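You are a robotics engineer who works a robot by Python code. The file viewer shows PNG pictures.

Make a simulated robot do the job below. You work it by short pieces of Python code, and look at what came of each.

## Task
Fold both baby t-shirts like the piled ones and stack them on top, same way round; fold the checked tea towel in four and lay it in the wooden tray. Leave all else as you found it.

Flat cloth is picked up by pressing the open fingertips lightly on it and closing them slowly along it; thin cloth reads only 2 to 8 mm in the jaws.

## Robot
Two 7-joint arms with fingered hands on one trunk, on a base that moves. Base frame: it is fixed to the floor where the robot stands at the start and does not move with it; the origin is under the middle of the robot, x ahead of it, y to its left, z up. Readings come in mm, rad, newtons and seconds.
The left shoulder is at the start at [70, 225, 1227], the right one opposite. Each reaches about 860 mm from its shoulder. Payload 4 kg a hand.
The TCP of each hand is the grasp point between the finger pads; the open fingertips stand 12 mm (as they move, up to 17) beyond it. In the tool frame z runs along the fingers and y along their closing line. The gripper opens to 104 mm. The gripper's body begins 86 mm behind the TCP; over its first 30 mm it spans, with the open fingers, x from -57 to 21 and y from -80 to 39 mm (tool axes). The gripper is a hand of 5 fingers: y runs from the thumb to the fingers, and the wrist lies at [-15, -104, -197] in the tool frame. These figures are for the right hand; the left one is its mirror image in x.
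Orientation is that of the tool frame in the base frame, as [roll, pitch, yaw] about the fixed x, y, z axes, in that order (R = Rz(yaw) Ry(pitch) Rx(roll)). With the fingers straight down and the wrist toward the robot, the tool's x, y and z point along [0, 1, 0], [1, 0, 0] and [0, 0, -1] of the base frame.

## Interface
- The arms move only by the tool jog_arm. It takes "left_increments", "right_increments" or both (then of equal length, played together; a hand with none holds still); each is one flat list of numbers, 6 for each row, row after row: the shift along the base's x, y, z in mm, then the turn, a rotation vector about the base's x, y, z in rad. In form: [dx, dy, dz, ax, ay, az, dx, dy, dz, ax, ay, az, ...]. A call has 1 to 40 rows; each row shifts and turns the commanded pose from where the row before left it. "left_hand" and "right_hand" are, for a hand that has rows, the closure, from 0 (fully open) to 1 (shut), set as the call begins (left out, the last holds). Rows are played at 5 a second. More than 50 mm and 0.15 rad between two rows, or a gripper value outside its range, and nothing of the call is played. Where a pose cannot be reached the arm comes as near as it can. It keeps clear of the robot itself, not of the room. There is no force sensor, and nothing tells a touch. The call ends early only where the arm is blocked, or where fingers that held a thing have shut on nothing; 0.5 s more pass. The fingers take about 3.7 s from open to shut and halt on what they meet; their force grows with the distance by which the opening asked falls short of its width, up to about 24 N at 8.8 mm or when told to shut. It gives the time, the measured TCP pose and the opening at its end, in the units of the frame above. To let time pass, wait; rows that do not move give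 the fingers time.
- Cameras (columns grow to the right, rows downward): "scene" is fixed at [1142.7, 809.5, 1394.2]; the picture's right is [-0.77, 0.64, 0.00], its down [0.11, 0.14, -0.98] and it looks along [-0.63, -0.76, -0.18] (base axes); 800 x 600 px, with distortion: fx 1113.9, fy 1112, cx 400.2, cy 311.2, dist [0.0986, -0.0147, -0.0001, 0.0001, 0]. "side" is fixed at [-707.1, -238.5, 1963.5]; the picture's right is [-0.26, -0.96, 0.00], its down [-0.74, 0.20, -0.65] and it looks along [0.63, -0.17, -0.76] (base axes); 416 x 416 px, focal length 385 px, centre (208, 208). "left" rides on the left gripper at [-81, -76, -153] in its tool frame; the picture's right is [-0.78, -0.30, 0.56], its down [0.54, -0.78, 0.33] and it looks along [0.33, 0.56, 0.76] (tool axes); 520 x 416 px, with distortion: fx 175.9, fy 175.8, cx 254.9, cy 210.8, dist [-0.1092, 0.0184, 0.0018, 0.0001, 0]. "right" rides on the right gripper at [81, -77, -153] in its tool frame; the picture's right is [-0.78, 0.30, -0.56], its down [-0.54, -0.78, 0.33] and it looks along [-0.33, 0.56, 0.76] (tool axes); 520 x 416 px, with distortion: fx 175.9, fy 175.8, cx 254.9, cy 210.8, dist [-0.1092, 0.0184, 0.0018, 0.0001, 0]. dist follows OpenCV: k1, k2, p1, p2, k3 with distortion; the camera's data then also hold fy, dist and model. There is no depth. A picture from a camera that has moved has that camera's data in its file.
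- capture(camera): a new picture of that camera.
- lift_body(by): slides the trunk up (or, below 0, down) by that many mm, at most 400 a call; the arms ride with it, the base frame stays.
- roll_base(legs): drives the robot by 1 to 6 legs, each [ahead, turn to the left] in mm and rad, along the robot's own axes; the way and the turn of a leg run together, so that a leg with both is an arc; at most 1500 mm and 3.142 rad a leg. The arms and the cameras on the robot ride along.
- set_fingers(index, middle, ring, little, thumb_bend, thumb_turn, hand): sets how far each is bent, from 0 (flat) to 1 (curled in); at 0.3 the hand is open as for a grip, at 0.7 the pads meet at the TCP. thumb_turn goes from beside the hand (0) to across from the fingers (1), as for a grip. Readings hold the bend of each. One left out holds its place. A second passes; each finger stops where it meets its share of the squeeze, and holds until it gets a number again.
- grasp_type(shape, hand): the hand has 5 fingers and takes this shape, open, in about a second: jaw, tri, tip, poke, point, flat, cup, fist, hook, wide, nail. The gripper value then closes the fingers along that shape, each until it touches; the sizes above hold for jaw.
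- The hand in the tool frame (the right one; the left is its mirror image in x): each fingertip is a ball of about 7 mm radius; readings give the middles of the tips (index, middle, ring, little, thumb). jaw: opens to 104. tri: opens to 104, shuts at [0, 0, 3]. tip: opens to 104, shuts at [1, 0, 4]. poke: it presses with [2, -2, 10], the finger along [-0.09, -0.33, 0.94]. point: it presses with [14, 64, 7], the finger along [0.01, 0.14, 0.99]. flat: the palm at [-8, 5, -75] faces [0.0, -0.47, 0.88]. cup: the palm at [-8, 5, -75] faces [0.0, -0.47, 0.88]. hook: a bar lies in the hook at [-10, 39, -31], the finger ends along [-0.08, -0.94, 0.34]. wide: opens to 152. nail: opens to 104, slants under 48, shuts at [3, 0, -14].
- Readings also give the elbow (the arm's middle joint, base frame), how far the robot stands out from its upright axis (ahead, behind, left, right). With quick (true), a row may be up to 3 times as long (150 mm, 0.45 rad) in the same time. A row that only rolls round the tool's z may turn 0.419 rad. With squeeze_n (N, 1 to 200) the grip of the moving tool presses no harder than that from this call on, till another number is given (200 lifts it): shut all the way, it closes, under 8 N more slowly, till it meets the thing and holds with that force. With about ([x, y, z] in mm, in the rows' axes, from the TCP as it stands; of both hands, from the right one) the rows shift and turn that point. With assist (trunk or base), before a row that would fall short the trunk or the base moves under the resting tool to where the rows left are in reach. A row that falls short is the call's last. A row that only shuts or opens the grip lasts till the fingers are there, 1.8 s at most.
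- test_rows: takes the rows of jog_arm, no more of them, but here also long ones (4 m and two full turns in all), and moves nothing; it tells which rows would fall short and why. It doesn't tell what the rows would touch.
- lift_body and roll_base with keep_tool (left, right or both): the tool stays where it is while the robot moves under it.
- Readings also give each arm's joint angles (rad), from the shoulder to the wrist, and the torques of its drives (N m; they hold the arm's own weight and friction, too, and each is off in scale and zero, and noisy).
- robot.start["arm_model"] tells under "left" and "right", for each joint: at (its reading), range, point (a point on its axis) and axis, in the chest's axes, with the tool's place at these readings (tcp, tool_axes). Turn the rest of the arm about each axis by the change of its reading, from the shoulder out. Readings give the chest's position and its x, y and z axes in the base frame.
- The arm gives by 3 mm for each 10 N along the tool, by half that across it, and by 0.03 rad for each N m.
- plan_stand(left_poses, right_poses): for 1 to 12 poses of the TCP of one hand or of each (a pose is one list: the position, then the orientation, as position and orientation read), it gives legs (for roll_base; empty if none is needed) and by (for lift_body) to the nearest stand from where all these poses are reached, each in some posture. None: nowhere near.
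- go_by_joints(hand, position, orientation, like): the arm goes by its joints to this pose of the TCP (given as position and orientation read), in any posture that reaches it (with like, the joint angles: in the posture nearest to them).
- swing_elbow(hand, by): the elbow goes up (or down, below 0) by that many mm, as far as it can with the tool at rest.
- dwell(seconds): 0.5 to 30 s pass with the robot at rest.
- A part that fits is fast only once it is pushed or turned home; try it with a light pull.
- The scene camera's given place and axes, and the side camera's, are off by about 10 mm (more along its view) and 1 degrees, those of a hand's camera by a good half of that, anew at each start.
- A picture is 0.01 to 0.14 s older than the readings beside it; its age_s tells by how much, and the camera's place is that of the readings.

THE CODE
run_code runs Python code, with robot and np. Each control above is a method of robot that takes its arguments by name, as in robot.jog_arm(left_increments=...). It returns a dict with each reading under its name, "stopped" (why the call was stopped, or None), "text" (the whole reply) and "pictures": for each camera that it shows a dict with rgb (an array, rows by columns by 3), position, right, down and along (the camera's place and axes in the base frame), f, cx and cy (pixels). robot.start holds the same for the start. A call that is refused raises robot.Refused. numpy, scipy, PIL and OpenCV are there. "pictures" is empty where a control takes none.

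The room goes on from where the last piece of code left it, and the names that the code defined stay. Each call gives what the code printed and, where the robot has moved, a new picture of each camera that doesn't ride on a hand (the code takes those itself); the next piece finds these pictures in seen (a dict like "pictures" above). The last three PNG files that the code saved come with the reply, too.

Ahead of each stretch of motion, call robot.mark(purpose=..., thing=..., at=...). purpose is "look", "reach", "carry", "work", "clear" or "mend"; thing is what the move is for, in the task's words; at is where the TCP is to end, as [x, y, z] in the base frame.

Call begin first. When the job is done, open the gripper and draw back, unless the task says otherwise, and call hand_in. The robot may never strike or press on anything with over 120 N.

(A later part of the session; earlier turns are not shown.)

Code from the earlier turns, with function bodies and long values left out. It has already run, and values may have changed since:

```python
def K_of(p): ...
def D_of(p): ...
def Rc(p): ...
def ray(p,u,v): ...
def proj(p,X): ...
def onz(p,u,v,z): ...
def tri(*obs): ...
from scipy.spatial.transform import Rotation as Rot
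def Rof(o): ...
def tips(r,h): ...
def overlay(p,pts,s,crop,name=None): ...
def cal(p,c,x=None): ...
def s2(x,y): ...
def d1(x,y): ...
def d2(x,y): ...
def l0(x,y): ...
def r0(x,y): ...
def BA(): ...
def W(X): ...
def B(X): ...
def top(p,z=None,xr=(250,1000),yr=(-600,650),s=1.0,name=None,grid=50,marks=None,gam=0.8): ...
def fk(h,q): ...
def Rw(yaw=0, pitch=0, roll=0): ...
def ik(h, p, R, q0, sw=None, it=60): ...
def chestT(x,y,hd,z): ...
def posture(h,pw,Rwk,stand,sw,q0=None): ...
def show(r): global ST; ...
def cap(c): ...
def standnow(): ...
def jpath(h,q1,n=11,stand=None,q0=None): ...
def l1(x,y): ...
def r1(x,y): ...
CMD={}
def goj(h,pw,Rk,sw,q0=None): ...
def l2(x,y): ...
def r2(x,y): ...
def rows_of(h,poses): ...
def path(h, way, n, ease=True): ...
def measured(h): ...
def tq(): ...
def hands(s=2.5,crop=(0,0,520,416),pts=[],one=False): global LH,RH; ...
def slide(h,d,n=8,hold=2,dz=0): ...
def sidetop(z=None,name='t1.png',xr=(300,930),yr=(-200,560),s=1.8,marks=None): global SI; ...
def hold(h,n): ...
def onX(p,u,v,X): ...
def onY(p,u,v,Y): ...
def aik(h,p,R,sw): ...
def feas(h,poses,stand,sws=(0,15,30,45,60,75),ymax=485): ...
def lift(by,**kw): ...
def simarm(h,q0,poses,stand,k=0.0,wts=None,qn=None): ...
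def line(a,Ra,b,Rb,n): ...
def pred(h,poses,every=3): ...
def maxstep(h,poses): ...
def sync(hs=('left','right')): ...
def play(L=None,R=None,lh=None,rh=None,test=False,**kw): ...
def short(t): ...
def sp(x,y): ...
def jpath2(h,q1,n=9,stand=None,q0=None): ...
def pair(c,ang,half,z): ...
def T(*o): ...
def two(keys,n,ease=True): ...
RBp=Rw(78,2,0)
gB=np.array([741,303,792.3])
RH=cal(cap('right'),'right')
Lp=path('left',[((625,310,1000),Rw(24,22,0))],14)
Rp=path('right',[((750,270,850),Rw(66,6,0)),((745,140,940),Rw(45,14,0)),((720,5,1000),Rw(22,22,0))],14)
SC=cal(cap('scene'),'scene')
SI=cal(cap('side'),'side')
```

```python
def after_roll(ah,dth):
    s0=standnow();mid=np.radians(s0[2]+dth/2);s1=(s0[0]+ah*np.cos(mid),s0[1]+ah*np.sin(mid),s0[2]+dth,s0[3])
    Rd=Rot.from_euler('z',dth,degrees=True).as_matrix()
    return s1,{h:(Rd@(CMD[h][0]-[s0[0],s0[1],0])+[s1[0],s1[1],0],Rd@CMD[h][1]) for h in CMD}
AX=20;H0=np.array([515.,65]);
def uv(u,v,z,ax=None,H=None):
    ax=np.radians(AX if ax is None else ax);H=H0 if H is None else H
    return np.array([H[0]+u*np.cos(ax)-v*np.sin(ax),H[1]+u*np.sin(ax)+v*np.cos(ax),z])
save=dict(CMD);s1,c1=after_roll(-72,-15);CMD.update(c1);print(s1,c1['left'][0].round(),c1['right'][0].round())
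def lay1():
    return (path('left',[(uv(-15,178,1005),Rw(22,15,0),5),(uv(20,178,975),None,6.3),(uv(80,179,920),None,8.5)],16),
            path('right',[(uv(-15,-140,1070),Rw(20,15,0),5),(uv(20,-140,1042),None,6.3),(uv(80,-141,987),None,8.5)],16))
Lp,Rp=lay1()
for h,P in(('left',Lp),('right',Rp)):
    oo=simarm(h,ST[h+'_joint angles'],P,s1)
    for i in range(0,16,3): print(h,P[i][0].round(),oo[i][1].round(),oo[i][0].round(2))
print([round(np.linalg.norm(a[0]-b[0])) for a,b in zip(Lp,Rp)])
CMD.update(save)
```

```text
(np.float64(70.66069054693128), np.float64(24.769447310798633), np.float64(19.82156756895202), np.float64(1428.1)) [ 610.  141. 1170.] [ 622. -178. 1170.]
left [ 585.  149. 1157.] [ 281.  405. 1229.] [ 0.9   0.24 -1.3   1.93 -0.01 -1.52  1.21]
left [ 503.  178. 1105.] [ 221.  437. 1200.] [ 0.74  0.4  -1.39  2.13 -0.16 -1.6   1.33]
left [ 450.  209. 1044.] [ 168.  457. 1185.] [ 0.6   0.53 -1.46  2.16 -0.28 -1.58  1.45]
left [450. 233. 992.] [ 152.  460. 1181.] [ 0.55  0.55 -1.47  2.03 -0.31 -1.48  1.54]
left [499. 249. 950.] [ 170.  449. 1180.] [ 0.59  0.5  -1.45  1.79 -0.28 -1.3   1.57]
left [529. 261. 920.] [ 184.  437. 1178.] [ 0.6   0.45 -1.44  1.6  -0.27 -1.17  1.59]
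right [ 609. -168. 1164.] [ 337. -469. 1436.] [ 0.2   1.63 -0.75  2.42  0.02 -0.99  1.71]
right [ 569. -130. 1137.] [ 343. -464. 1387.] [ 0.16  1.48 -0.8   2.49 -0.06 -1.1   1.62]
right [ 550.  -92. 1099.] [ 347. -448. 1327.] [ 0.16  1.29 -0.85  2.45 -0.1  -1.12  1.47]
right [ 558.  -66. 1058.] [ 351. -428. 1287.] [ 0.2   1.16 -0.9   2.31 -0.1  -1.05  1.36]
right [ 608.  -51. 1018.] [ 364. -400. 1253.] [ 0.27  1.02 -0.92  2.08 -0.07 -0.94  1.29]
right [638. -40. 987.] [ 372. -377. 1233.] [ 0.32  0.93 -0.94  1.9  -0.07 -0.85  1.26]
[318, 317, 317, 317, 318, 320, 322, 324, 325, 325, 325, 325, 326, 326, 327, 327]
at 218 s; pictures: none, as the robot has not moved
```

```python
robot.mark(purpose='carry',thing='pink baby t-shirt',at=B(uv(255,-148,812)).tolist())
r=robot.roll_base(legs=[[-72,-0.262]]);show(r);sync()
Lp=path('left',[(np.array([545,195,1075]),Rw(16,18,0),3),(uv(-10,178,1002),Rw(22,15,0),5.5),(uv(22,178,974),None,6.6),(uv(80,179,920),None,8.8)],16)
Rp=path('right',[(np.array([600,-115,1112]),Rw(14,16,0),3),(uv(-10,-140,1067),Rw(20,13,0),5.5),(uv(22,-140,1041),None,6.6),(uv(80,-141,987),None,8.8)],16)
print([round(np.linalg.norm(a[0]-b[0])) for a,b in zip(Lp,Rp)]);pred('left',Lp,4);pred('right',Rp,4)
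t=play(Lp,Rp,test=True)
if 'every row is in reach' in t:
    r=play(Lp[:9],Rp[:9])
    if W(r['left_elbow'])[1]<485 and not r['stopped']: r=play(Lp[9:],Rp[9:])
hands(2.5);sidetop(790,xr=(400,900),yr=(-120,400),s=2);None
```

```text
t 219.6 stopped None
left W [ 607.8  141.  1170.7] yaw/pitch/roll [ 9.  22.2  0.1] open 0.0 elbow [ 296.  395. 1238.] q [ 0.94  0.2  -1.28  1.86  0.02 -1.49  1.19]
right W [ 621.6 -178.3 1171.1] yaw/pitch/roll [ 7.2 22.1 -0.2] open 0.0 elbow [ 334. -469. 1446.] q [ 0.22  1.66 -0.74  2.4   0.04 -0.96  1.72]
chest [  70.4   25.6 1428.1] 19.8 base [69.6 27.4] 19.8
[319, 318, 318, 317, 317, 317, 318, 321, 324, 325, 325, 325, 326, 326, 327, 327]
    left 3 [ 576.  175. 1113.] E [ 258.  417. 1214.] [ 0.83  0.3  -1.32  1.9  -0.06 -1.48  1.27]
    left 7 [ 478.  215. 1033.] E [ 178.  450. 1184.] [ 0.61  0.49 -1.42  2.06 -0.24 -1.52  1.44]
    left 11 [485. 244. 964.] E [ 162.  451. 1178.] [ 0.56  0.51 -1.43  1.86 -0.29 -1.35  1.54]
    left 15 [529. 261. 920.] E [ 181.  436. 1175.] [ 0.59  0.44 -1.43  1.6  -0.28 -1.17  1.58]
    right 3 [ 612. -139. 1135.] E [ 347. -461. 1381.] [ 0.21  1.46 -0.74  2.36  0.09 -1.    1.51]
    right 7 [ 570.  -87. 1088.] E [ 352. -440. 1315.] [ 0.2   1.25 -0.82  2.36  0.03 -1.07  1.37]
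    right 11 [ 594.  -55. 1031.] E [ 360. -406. 1261.] [ 0.26  1.06 -0.89  2.15  0.   -0.99  1.25]
    right 15 [638. -40. 987.] E [ 372. -374. 1231.] [ 0.32  0.92 -0.92  1.9  -0.   -0.87  1.19]
every row is in reach
left fingertips at the last pose, as now bent (base frame): [[-204.0, -559.0, 917.0], [-185.0, -562.0, 917.0], [-169.0, -568.0, 920.0], [-155.0, -573.0, 932.0], [-192.0, -549.0, 915.0]]
right fingertips at the last pose, as now bent (base frame): [[-479.0, -424.0, 984.0], [-491.0, -419.0, 982.0], [-509.0, -407.0, 986.0], [-522.0, -400.0, 999.0], [-478.0, -411.0, 981.0]]
t 222.2 stopped None
left W [ 450.   224.6 1013.7] yaw/pitch/roll [20.9 15.6 -0.2] open 0.0 elbow [ 154.  458. 1180.] q [ 0.55  0.54 -1.44  2.08 -0.3  -1.52  1.48]
right W [ 556.   -74.5 1075.4] yaw/pitch/roll [19.1 13.5 -0.1] open 0.0 elbow [ 350. -434. 1300.] q [ 0.19  1.2  -0.85  2.36 -0.01 -1.08  1.34]
chest [  70.1   26.  1428.3] 19.8 base [69.6 27.5] 19.8
left err [-0.5  0.6  0.3] [-0.1 -0.2 -0.1] tipsW z [1010.2 1011.1 1013.8 1025.5 1008.2]
right err [-0.3  1.2  0.2] [-0.1 -0.   0.1] tipsW z [1071.7 1070.3 1074.7 1087.6 1068.4]
t 224.2 stopped None
left W [529.3 260.8 920.2] yaw/pitch/roll [21.8 15.   0.1] open 0.0 elbow [ 179.  434. 1173.] q [ 0.58  0.44 -1.41  1.6  -0.28 -1.16  1.56]
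right W [638.8 -39.5 986.7] yaw/pitch/roll [20.  12.9  0. ] open 0.0 elbow [ 371. -373. 1229.] q [ 0.31  0.92 -0.9   1.9   0.   -0.87  1.18]
chest [  70.6   25.9 1428.4] 19.8 base [69.6 27.5] 19.8
left err [0.3 0.2 0.2] [ 0.1  0.1 -0.2] tipsW z [916.6 917.6 920.5 932.2 914.8]
right err [ 0.4  0.7 -0.3] [-0.   0.1  0. ] tipsW z [983.  981.6 985.9 998.8 979.8]
at 225 s; pictures: scene, side, left.png, right.png, t1.png
```

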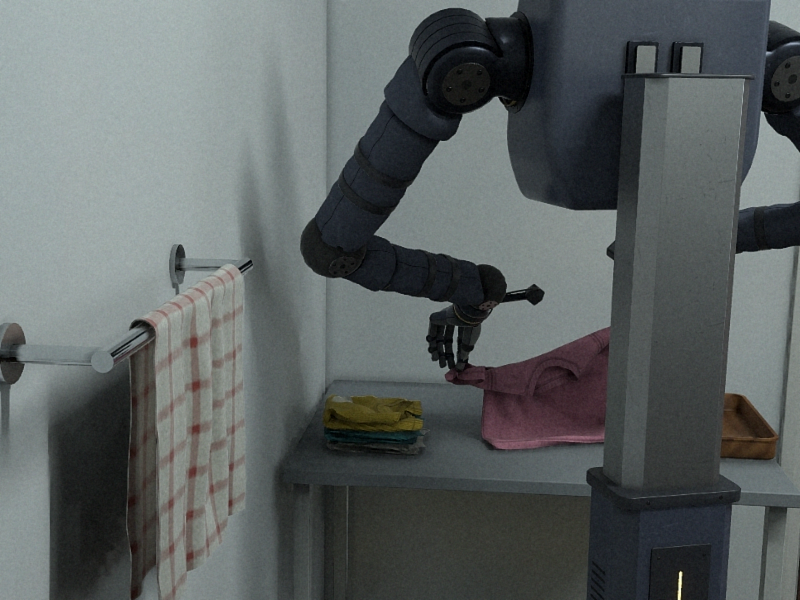

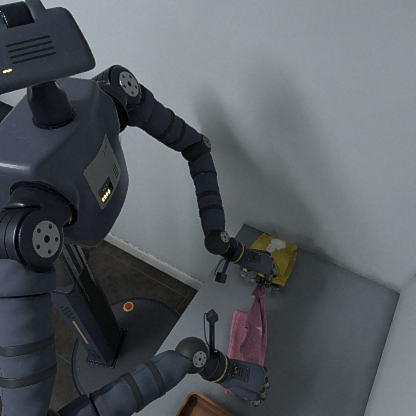

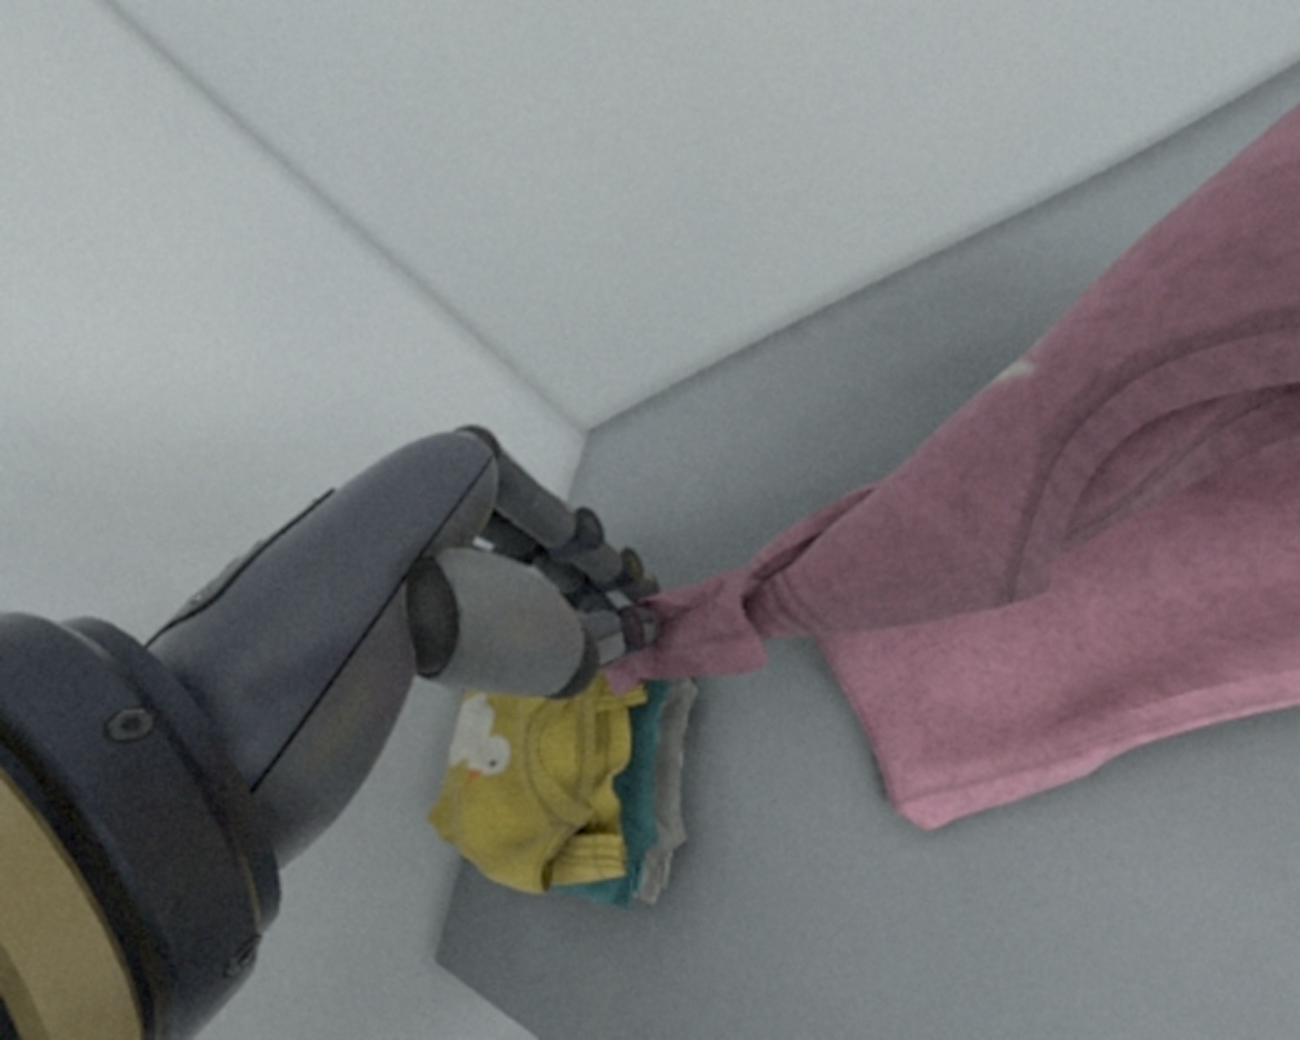

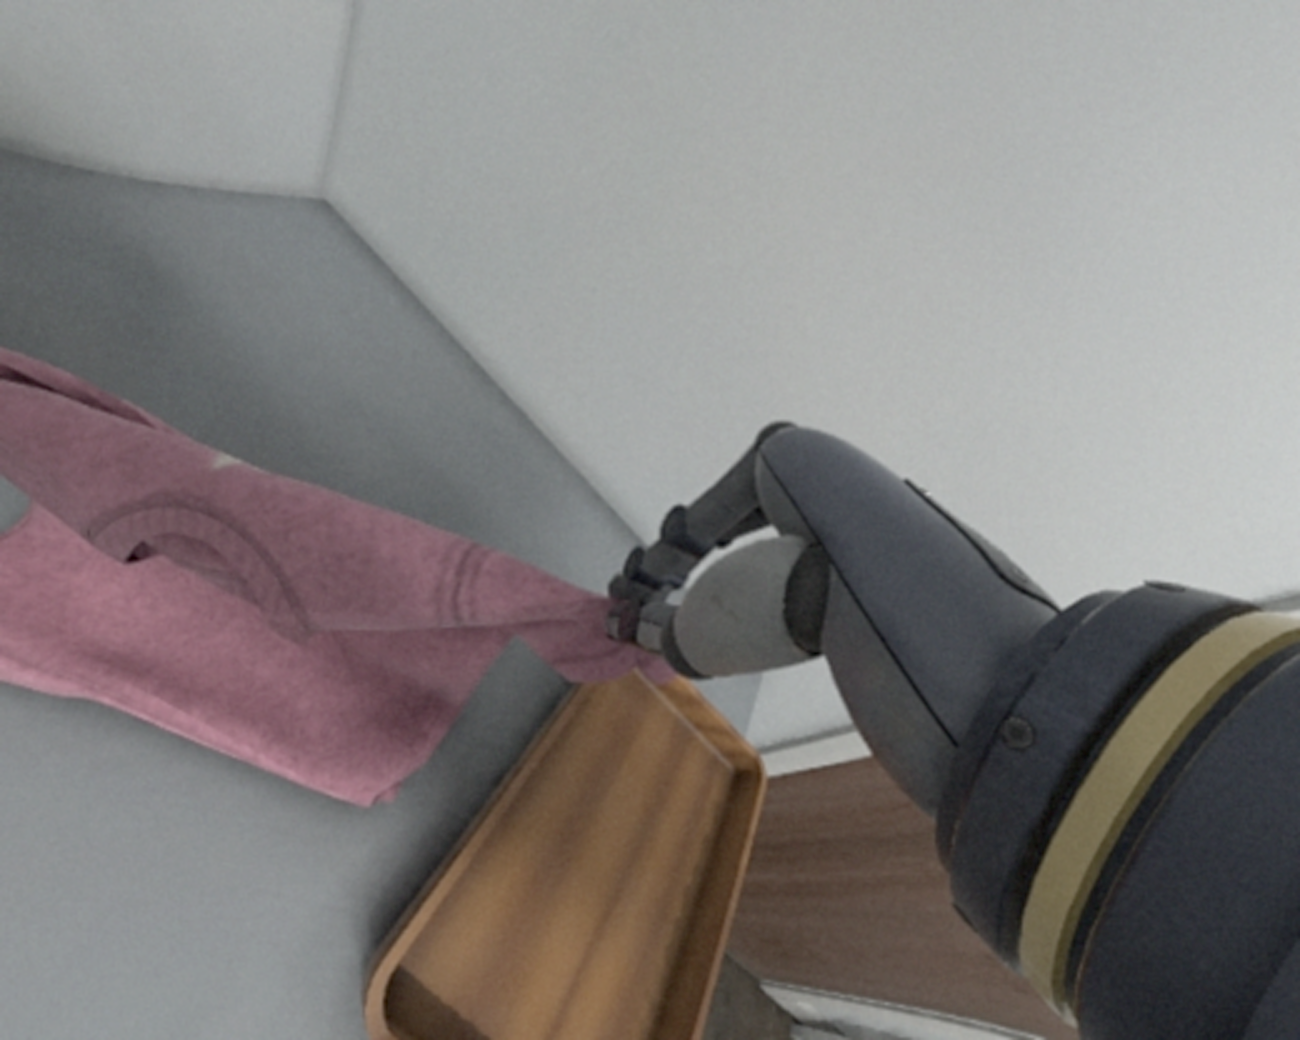

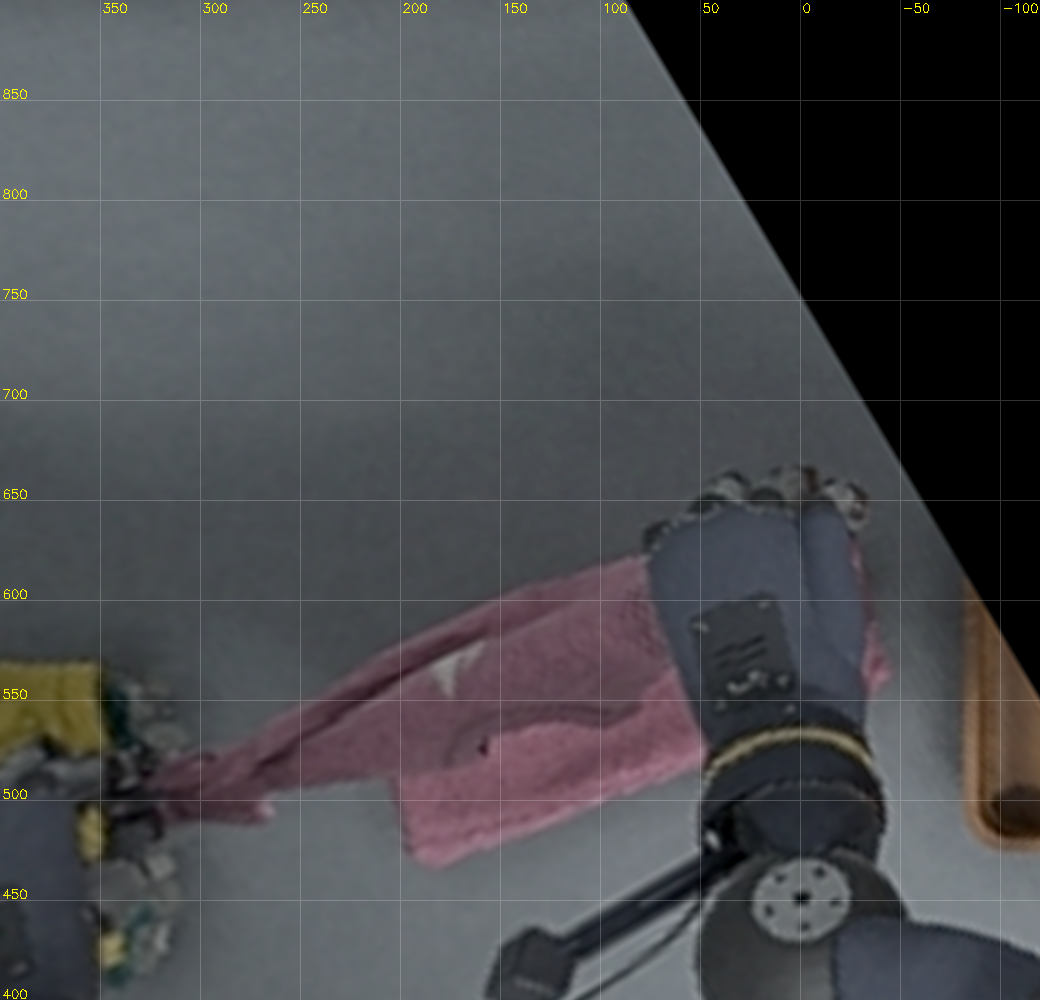

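```python
SC=cal(cap('scene'),'scene');overlay(SC,[],7,(440,320,620,460),'s1.png')
r=lift(-95,keep_tool='both');sync()
Lp=path('left',[(uv(145,180,868),Rw(22,15,0),3),(uv(195,181,825),None,5.6),(uv(215,181,810),None,8.2)],14)
Rp=path('right',[(uv(150,-141,930),Rw(22,13,0),3),(uv(215,-142,868),None,5.6),(uv(275,-143,812),Rw(25,13,0),8.2)],14)
print([round(np.linalg.norm(a[0]-b[0])) for a,b in zip(Lp,Rp)]);pred('left',Lp,7);pred('right',Rp,7)
t=play(Lp,Rp,test=True)
if 'every row is in reach' in t: r=play(Lp,Rp)
hands(2.5,one=False);sidetop(790,xr=(400,900),yr=(-120,400),s=2);None
```

```text
t 226.5 stopped None
left W [529.3 260.8 920.2] yaw/pitch/roll [21.8 15.   0.1] open 0.0 elbow [ 191.  461. 1105.] q [ 0.68  0.51 -1.36  1.88 -0.13 -1.37  1.44]
right W [638.5 -39.3 987.1] yaw/pitch/roll [20.  13.   0.1] open 0.0 elbow [ 392. -392. 1176.] q [ 0.46  1.04 -0.88  2.12  0.23 -1.05  1.12]
chest [  70.6   25.6 1332.4] 19.8 base [69.6 27.5] 19.8
[327, 327, 327, 327, 327, 327, 327, 327, 326, 326, 327, 327, 328, 330]
    left 6 [612. 292. 848.] E [ 227.  427. 1100.] [ 0.73  0.37 -1.36  1.39 -0.12 -1.03  1.46]
    left 13 [655. 309. 810.] E [ 255.  393. 1100.] [ 0.76  0.23 -1.36  1.05 -0.14 -0.82  1.48]
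    right 6 [730.  -7. 904.] E [ 422. -323. 1133.] [ 0.57  0.79 -0.96  1.6   0.23 -0.77  0.96]
    right 13 [822.  25. 812.] E [ 467. -202. 1125.] [ 0.8   0.44 -1.15  0.77  0.47 -0.3   0.68]
every row is in reach
left fingertips at the last pose, as now bent (base frame): [[-261.0, -681.0, 806.0], [-241.0, -684.0, 807.0], [-225.0, -690.0, 810.0], [-211.0, -695.0, 822.0], [-249.0, -671.0, 805.0]]
right fingertips at the last pose, as now bent (base frame): [[-565.0, -598.0, 809.0], [-577.0, -594.0, 807.0], [-596.0, -584.0, 811.0], [-609.0, -578.0, 824.0], [-565.0, -585.0, 806.0]]
t 230.1 stopped None
left W [655.  308.3 809.6] yaw/pitch/roll [21.9 15.   0.1] open 0.0 elbow [ 253.  390. 1098.] q [ 0.75  0.23 -1.34  1.04 -0.15 -0.82  1.47]
right W [822.6  24.9 812.1] yaw/pitch/roll [25.2 12.8 -0.2] open 0.0 elbow [ 466. -201. 1124.] q [ 0.79  0.43 -1.12  0.76  0.49 -0.31  0.64]
chest [  70.5   25.6 1333.1] 19.8 base [69.6 27.5] 19.8
left err [-0.1 -0.3 -0.4] [ 0.1  0.1 -0.1] tipsW z [806.  807.  809.9 821.6 804.2]
right err [0.3 0.2 0.1] [-0.2  0.1  0.2] tipsW z [808.4 807.  811.4 824.3 805.2]
at 230 s; pictures: scene, side, left.png, right.png, t1.png
```

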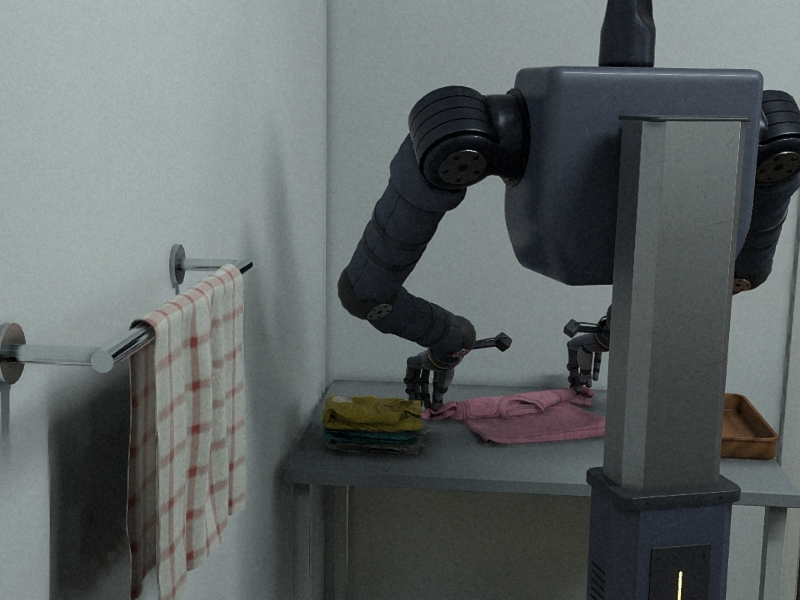

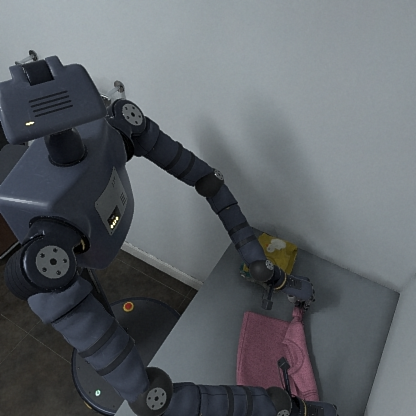

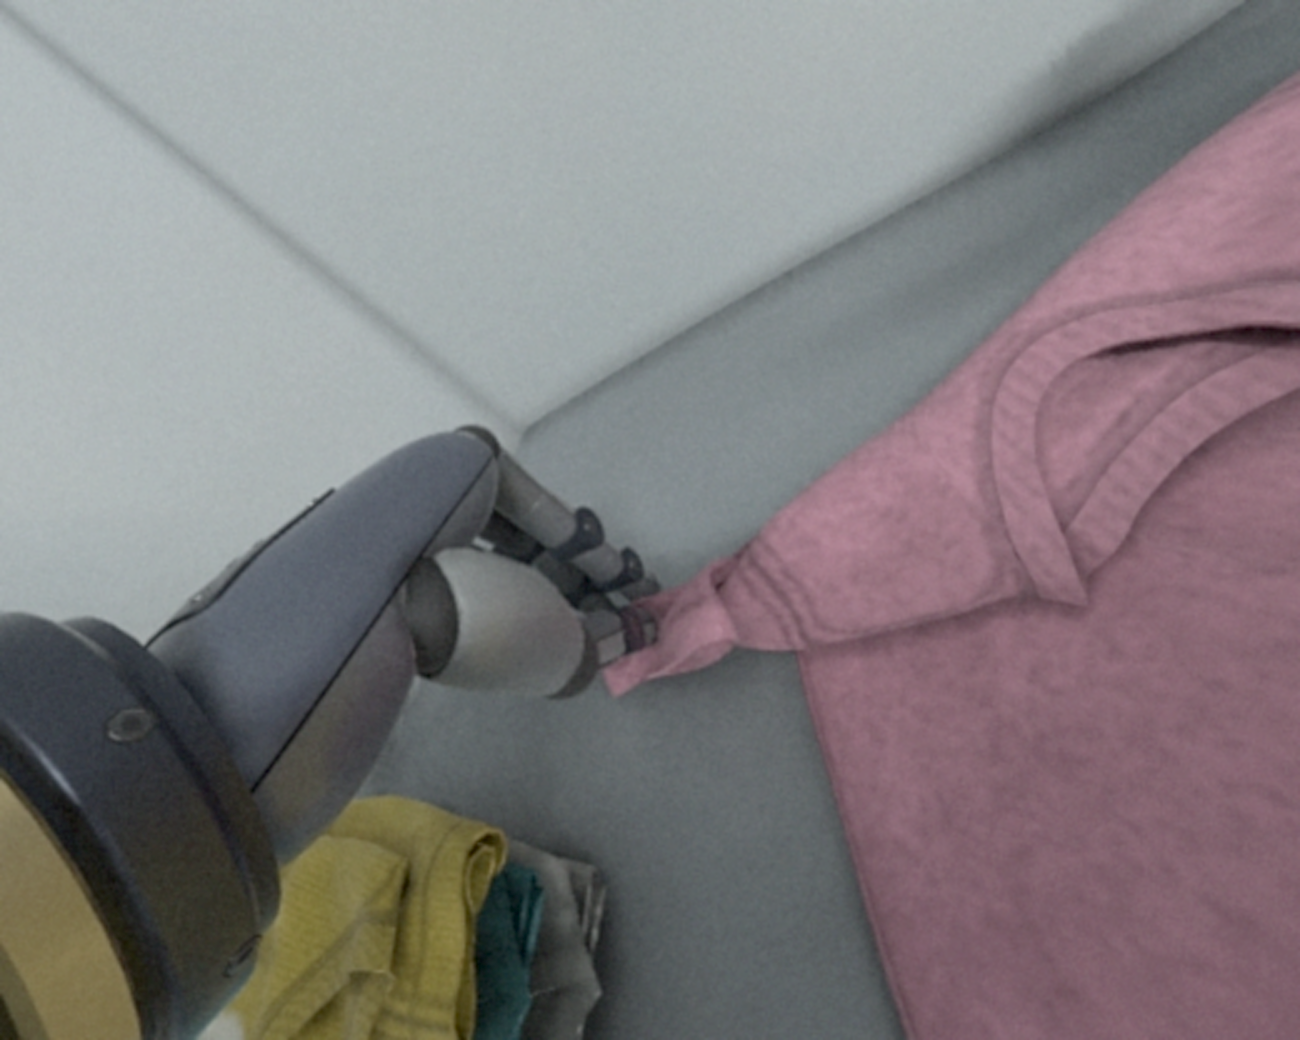

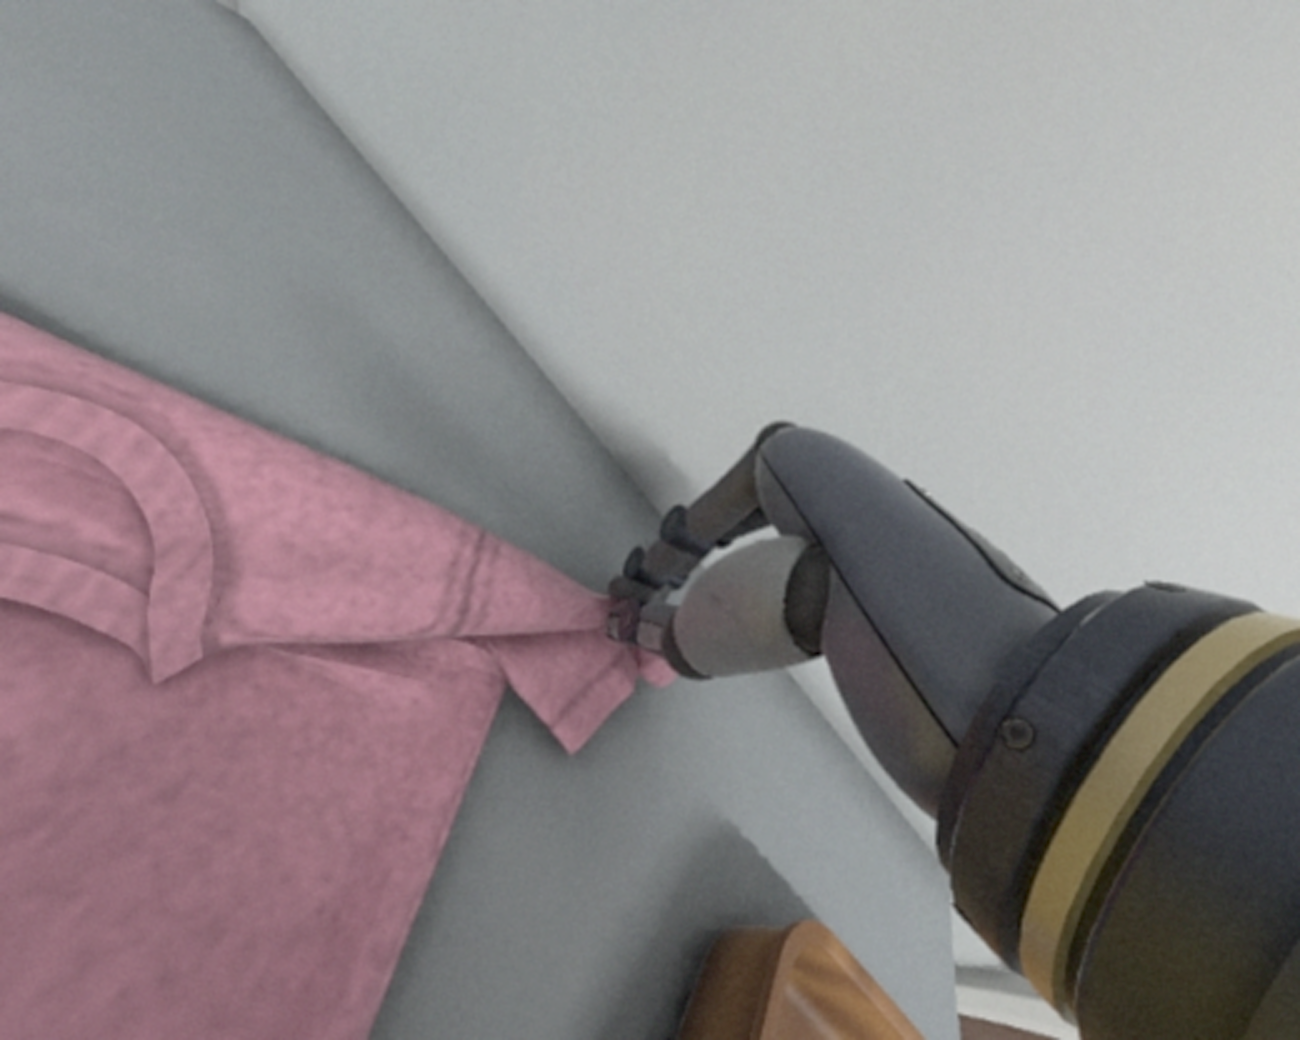

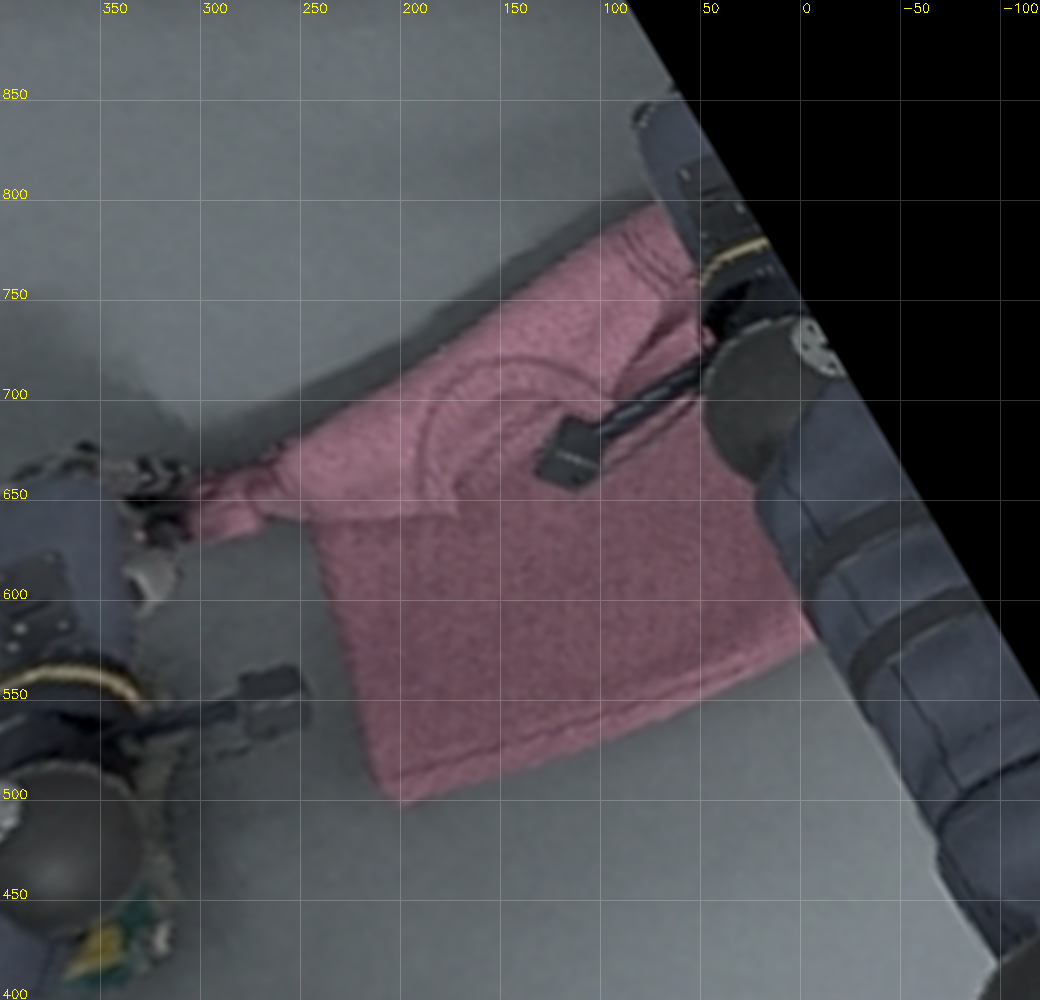

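```python
SC=cal(cap('scene'),'scene');overlay(SC,[],8,(415,375,615,455),'s1.png')
top(LH,798,xr=(560,850),yr=(0,350),s=3.5,name='t2.png')
top(RH,798,xr=(560,880),yr=(-60,290),s=3.5,name='t3.png');None
```

```text
code5:16: RuntimeWarning: overflow encountered in cast
  a=cv2.remap(np.asarray(p['rgb']),u.reshape(X.shape).astype(np.float32),v.reshape(X.shape).astype(np.float32),cv2.INTER_CUBIC)
at 230 s; pictures: s1.png, t2.png, t3.png
```

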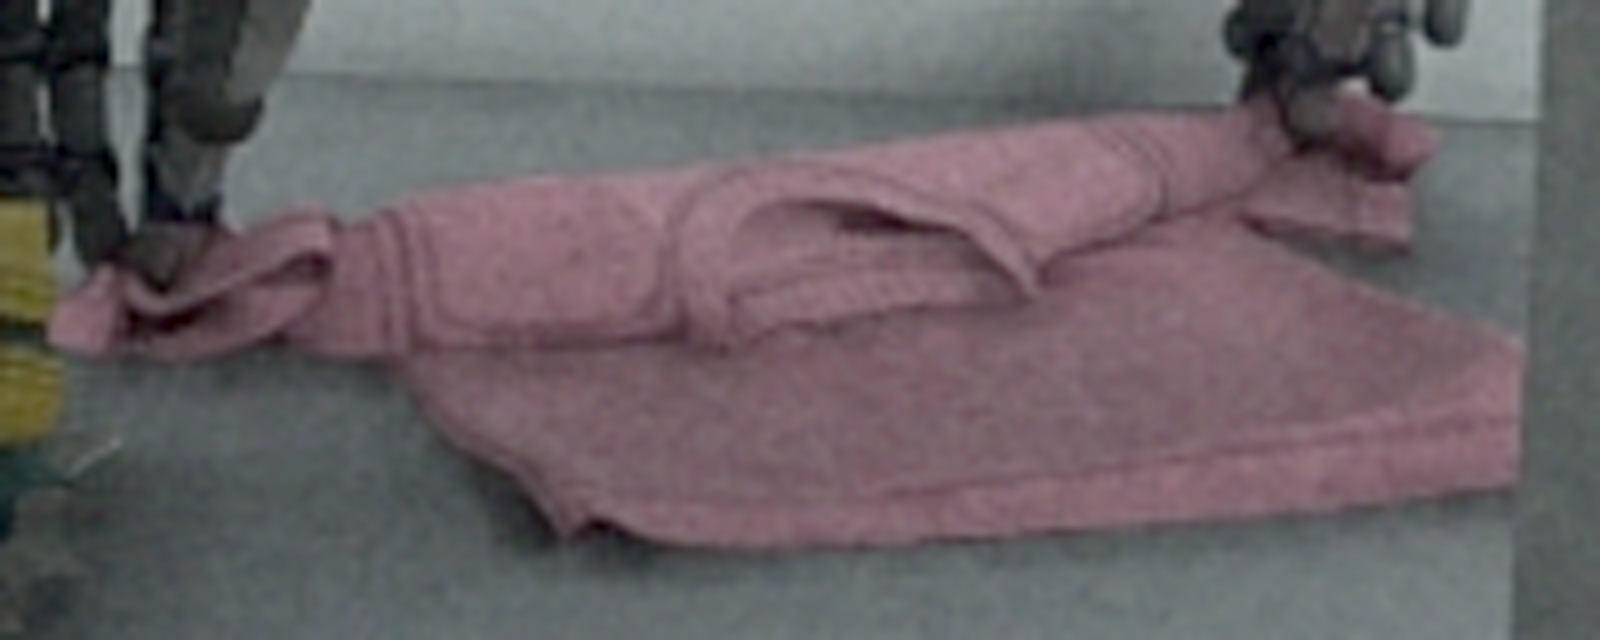

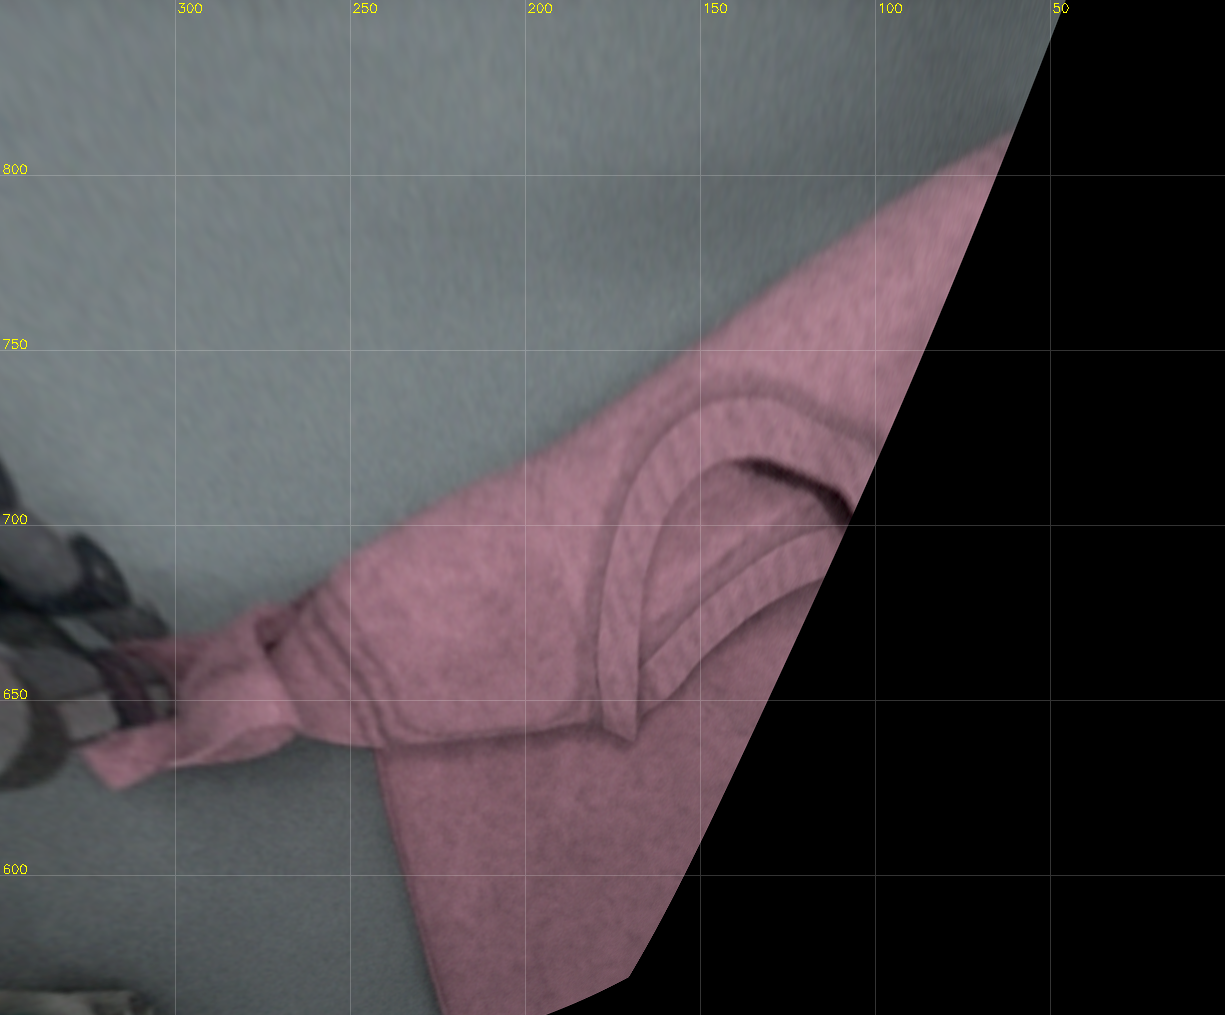

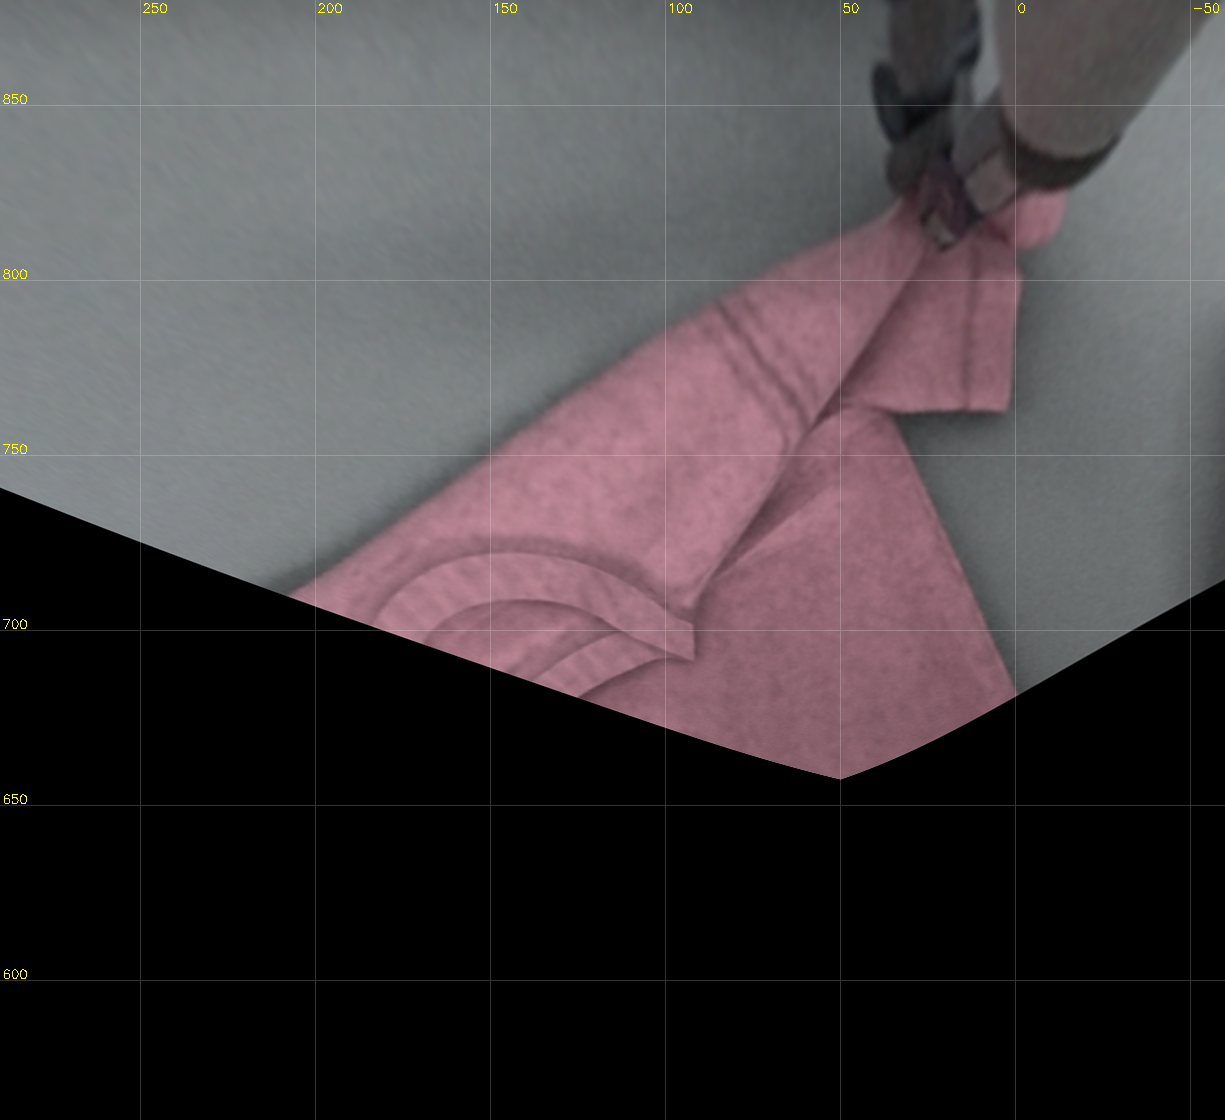

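```python
robot.mark(purpose='reach',thing='pink baby t-shirt',at=B([650,192,801]).tolist())
r=play([CMD['left']]*2,lh=0.66)
RS=Rw(12,2,0)
Lp=path('left',[((655,308,850),Rw(22,12,0)),((648,215,858),Rw(15,5,0)),((648,192,845),RS)],9)
r=play(Lp)
hands(2.5);SC=cal(cap('scene'),'scene');overlay(SC,[],8,(400,365,600,455),'s1.png');None
```

```text
t 231.7 stopped None
left W [654.9 308.4 809.4] yaw/pitch/roll [21.8 15.   0.1] open 35.5 elbow [ 253.  391. 1098.] q [ 0.75  0.23 -1.34  1.04 -0.15 -0.82  1.47]
right W [822.7  24.5 812. ] yaw/pitch/roll [25.1 12.8 -0.3] open 0.0 elbow [ 466. -201. 1124.] q [ 0.79  0.43 -1.12  0.76  0.48 -0.31  0.64]
chest [  70.6   25.8 1333.1] 19.8 base [69.6 27.5] 19.8
left err [-0.3 -0.2 -0.6] [ 0.1  0.1 -0.2] tipsW z [812.5 812.9 816.2 828.7 799.9]
right err [ 0.4 -0.2 -0. ] [-0.3  0.1  0. ] tipsW z [808.3 806.9 811.4 824.3 805.1]
t 233.8 stopped None
left W [647.8 191.4 844.9] yaw/pitch/roll [12.4  2.1 -0.3] open 35.5 elbow [ 292.  359. 1120.] q [ 0.86  0.1  -1.39  1.11  0.25 -0.98  1.16]
right W [822.7  24.4 811.8] yaw/pitch/roll [25.1 12.8 -0.2] open 0.0 elbow [ 466. -201. 1124.] q [ 0.79  0.43 -1.12  0.76  0.48 -0.31  0.64]
chest [  70.8   25.6 1333.4] 19.8 base [69.6 27.5] 19.8
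left err [-0.2 -0.6 -0.1] [-0.3 -0.2  0.4] tipsW z [842.5 842.6 846.  858.1 841.1]
right err [ 0.4 -0.2 -0.2] [-0.2  0.1  0. ] tipsW z [808.1 806.7 811.1 824.  804.9]
at 234 s; pictures: scene, side, left.png, right.png, s1.png
```

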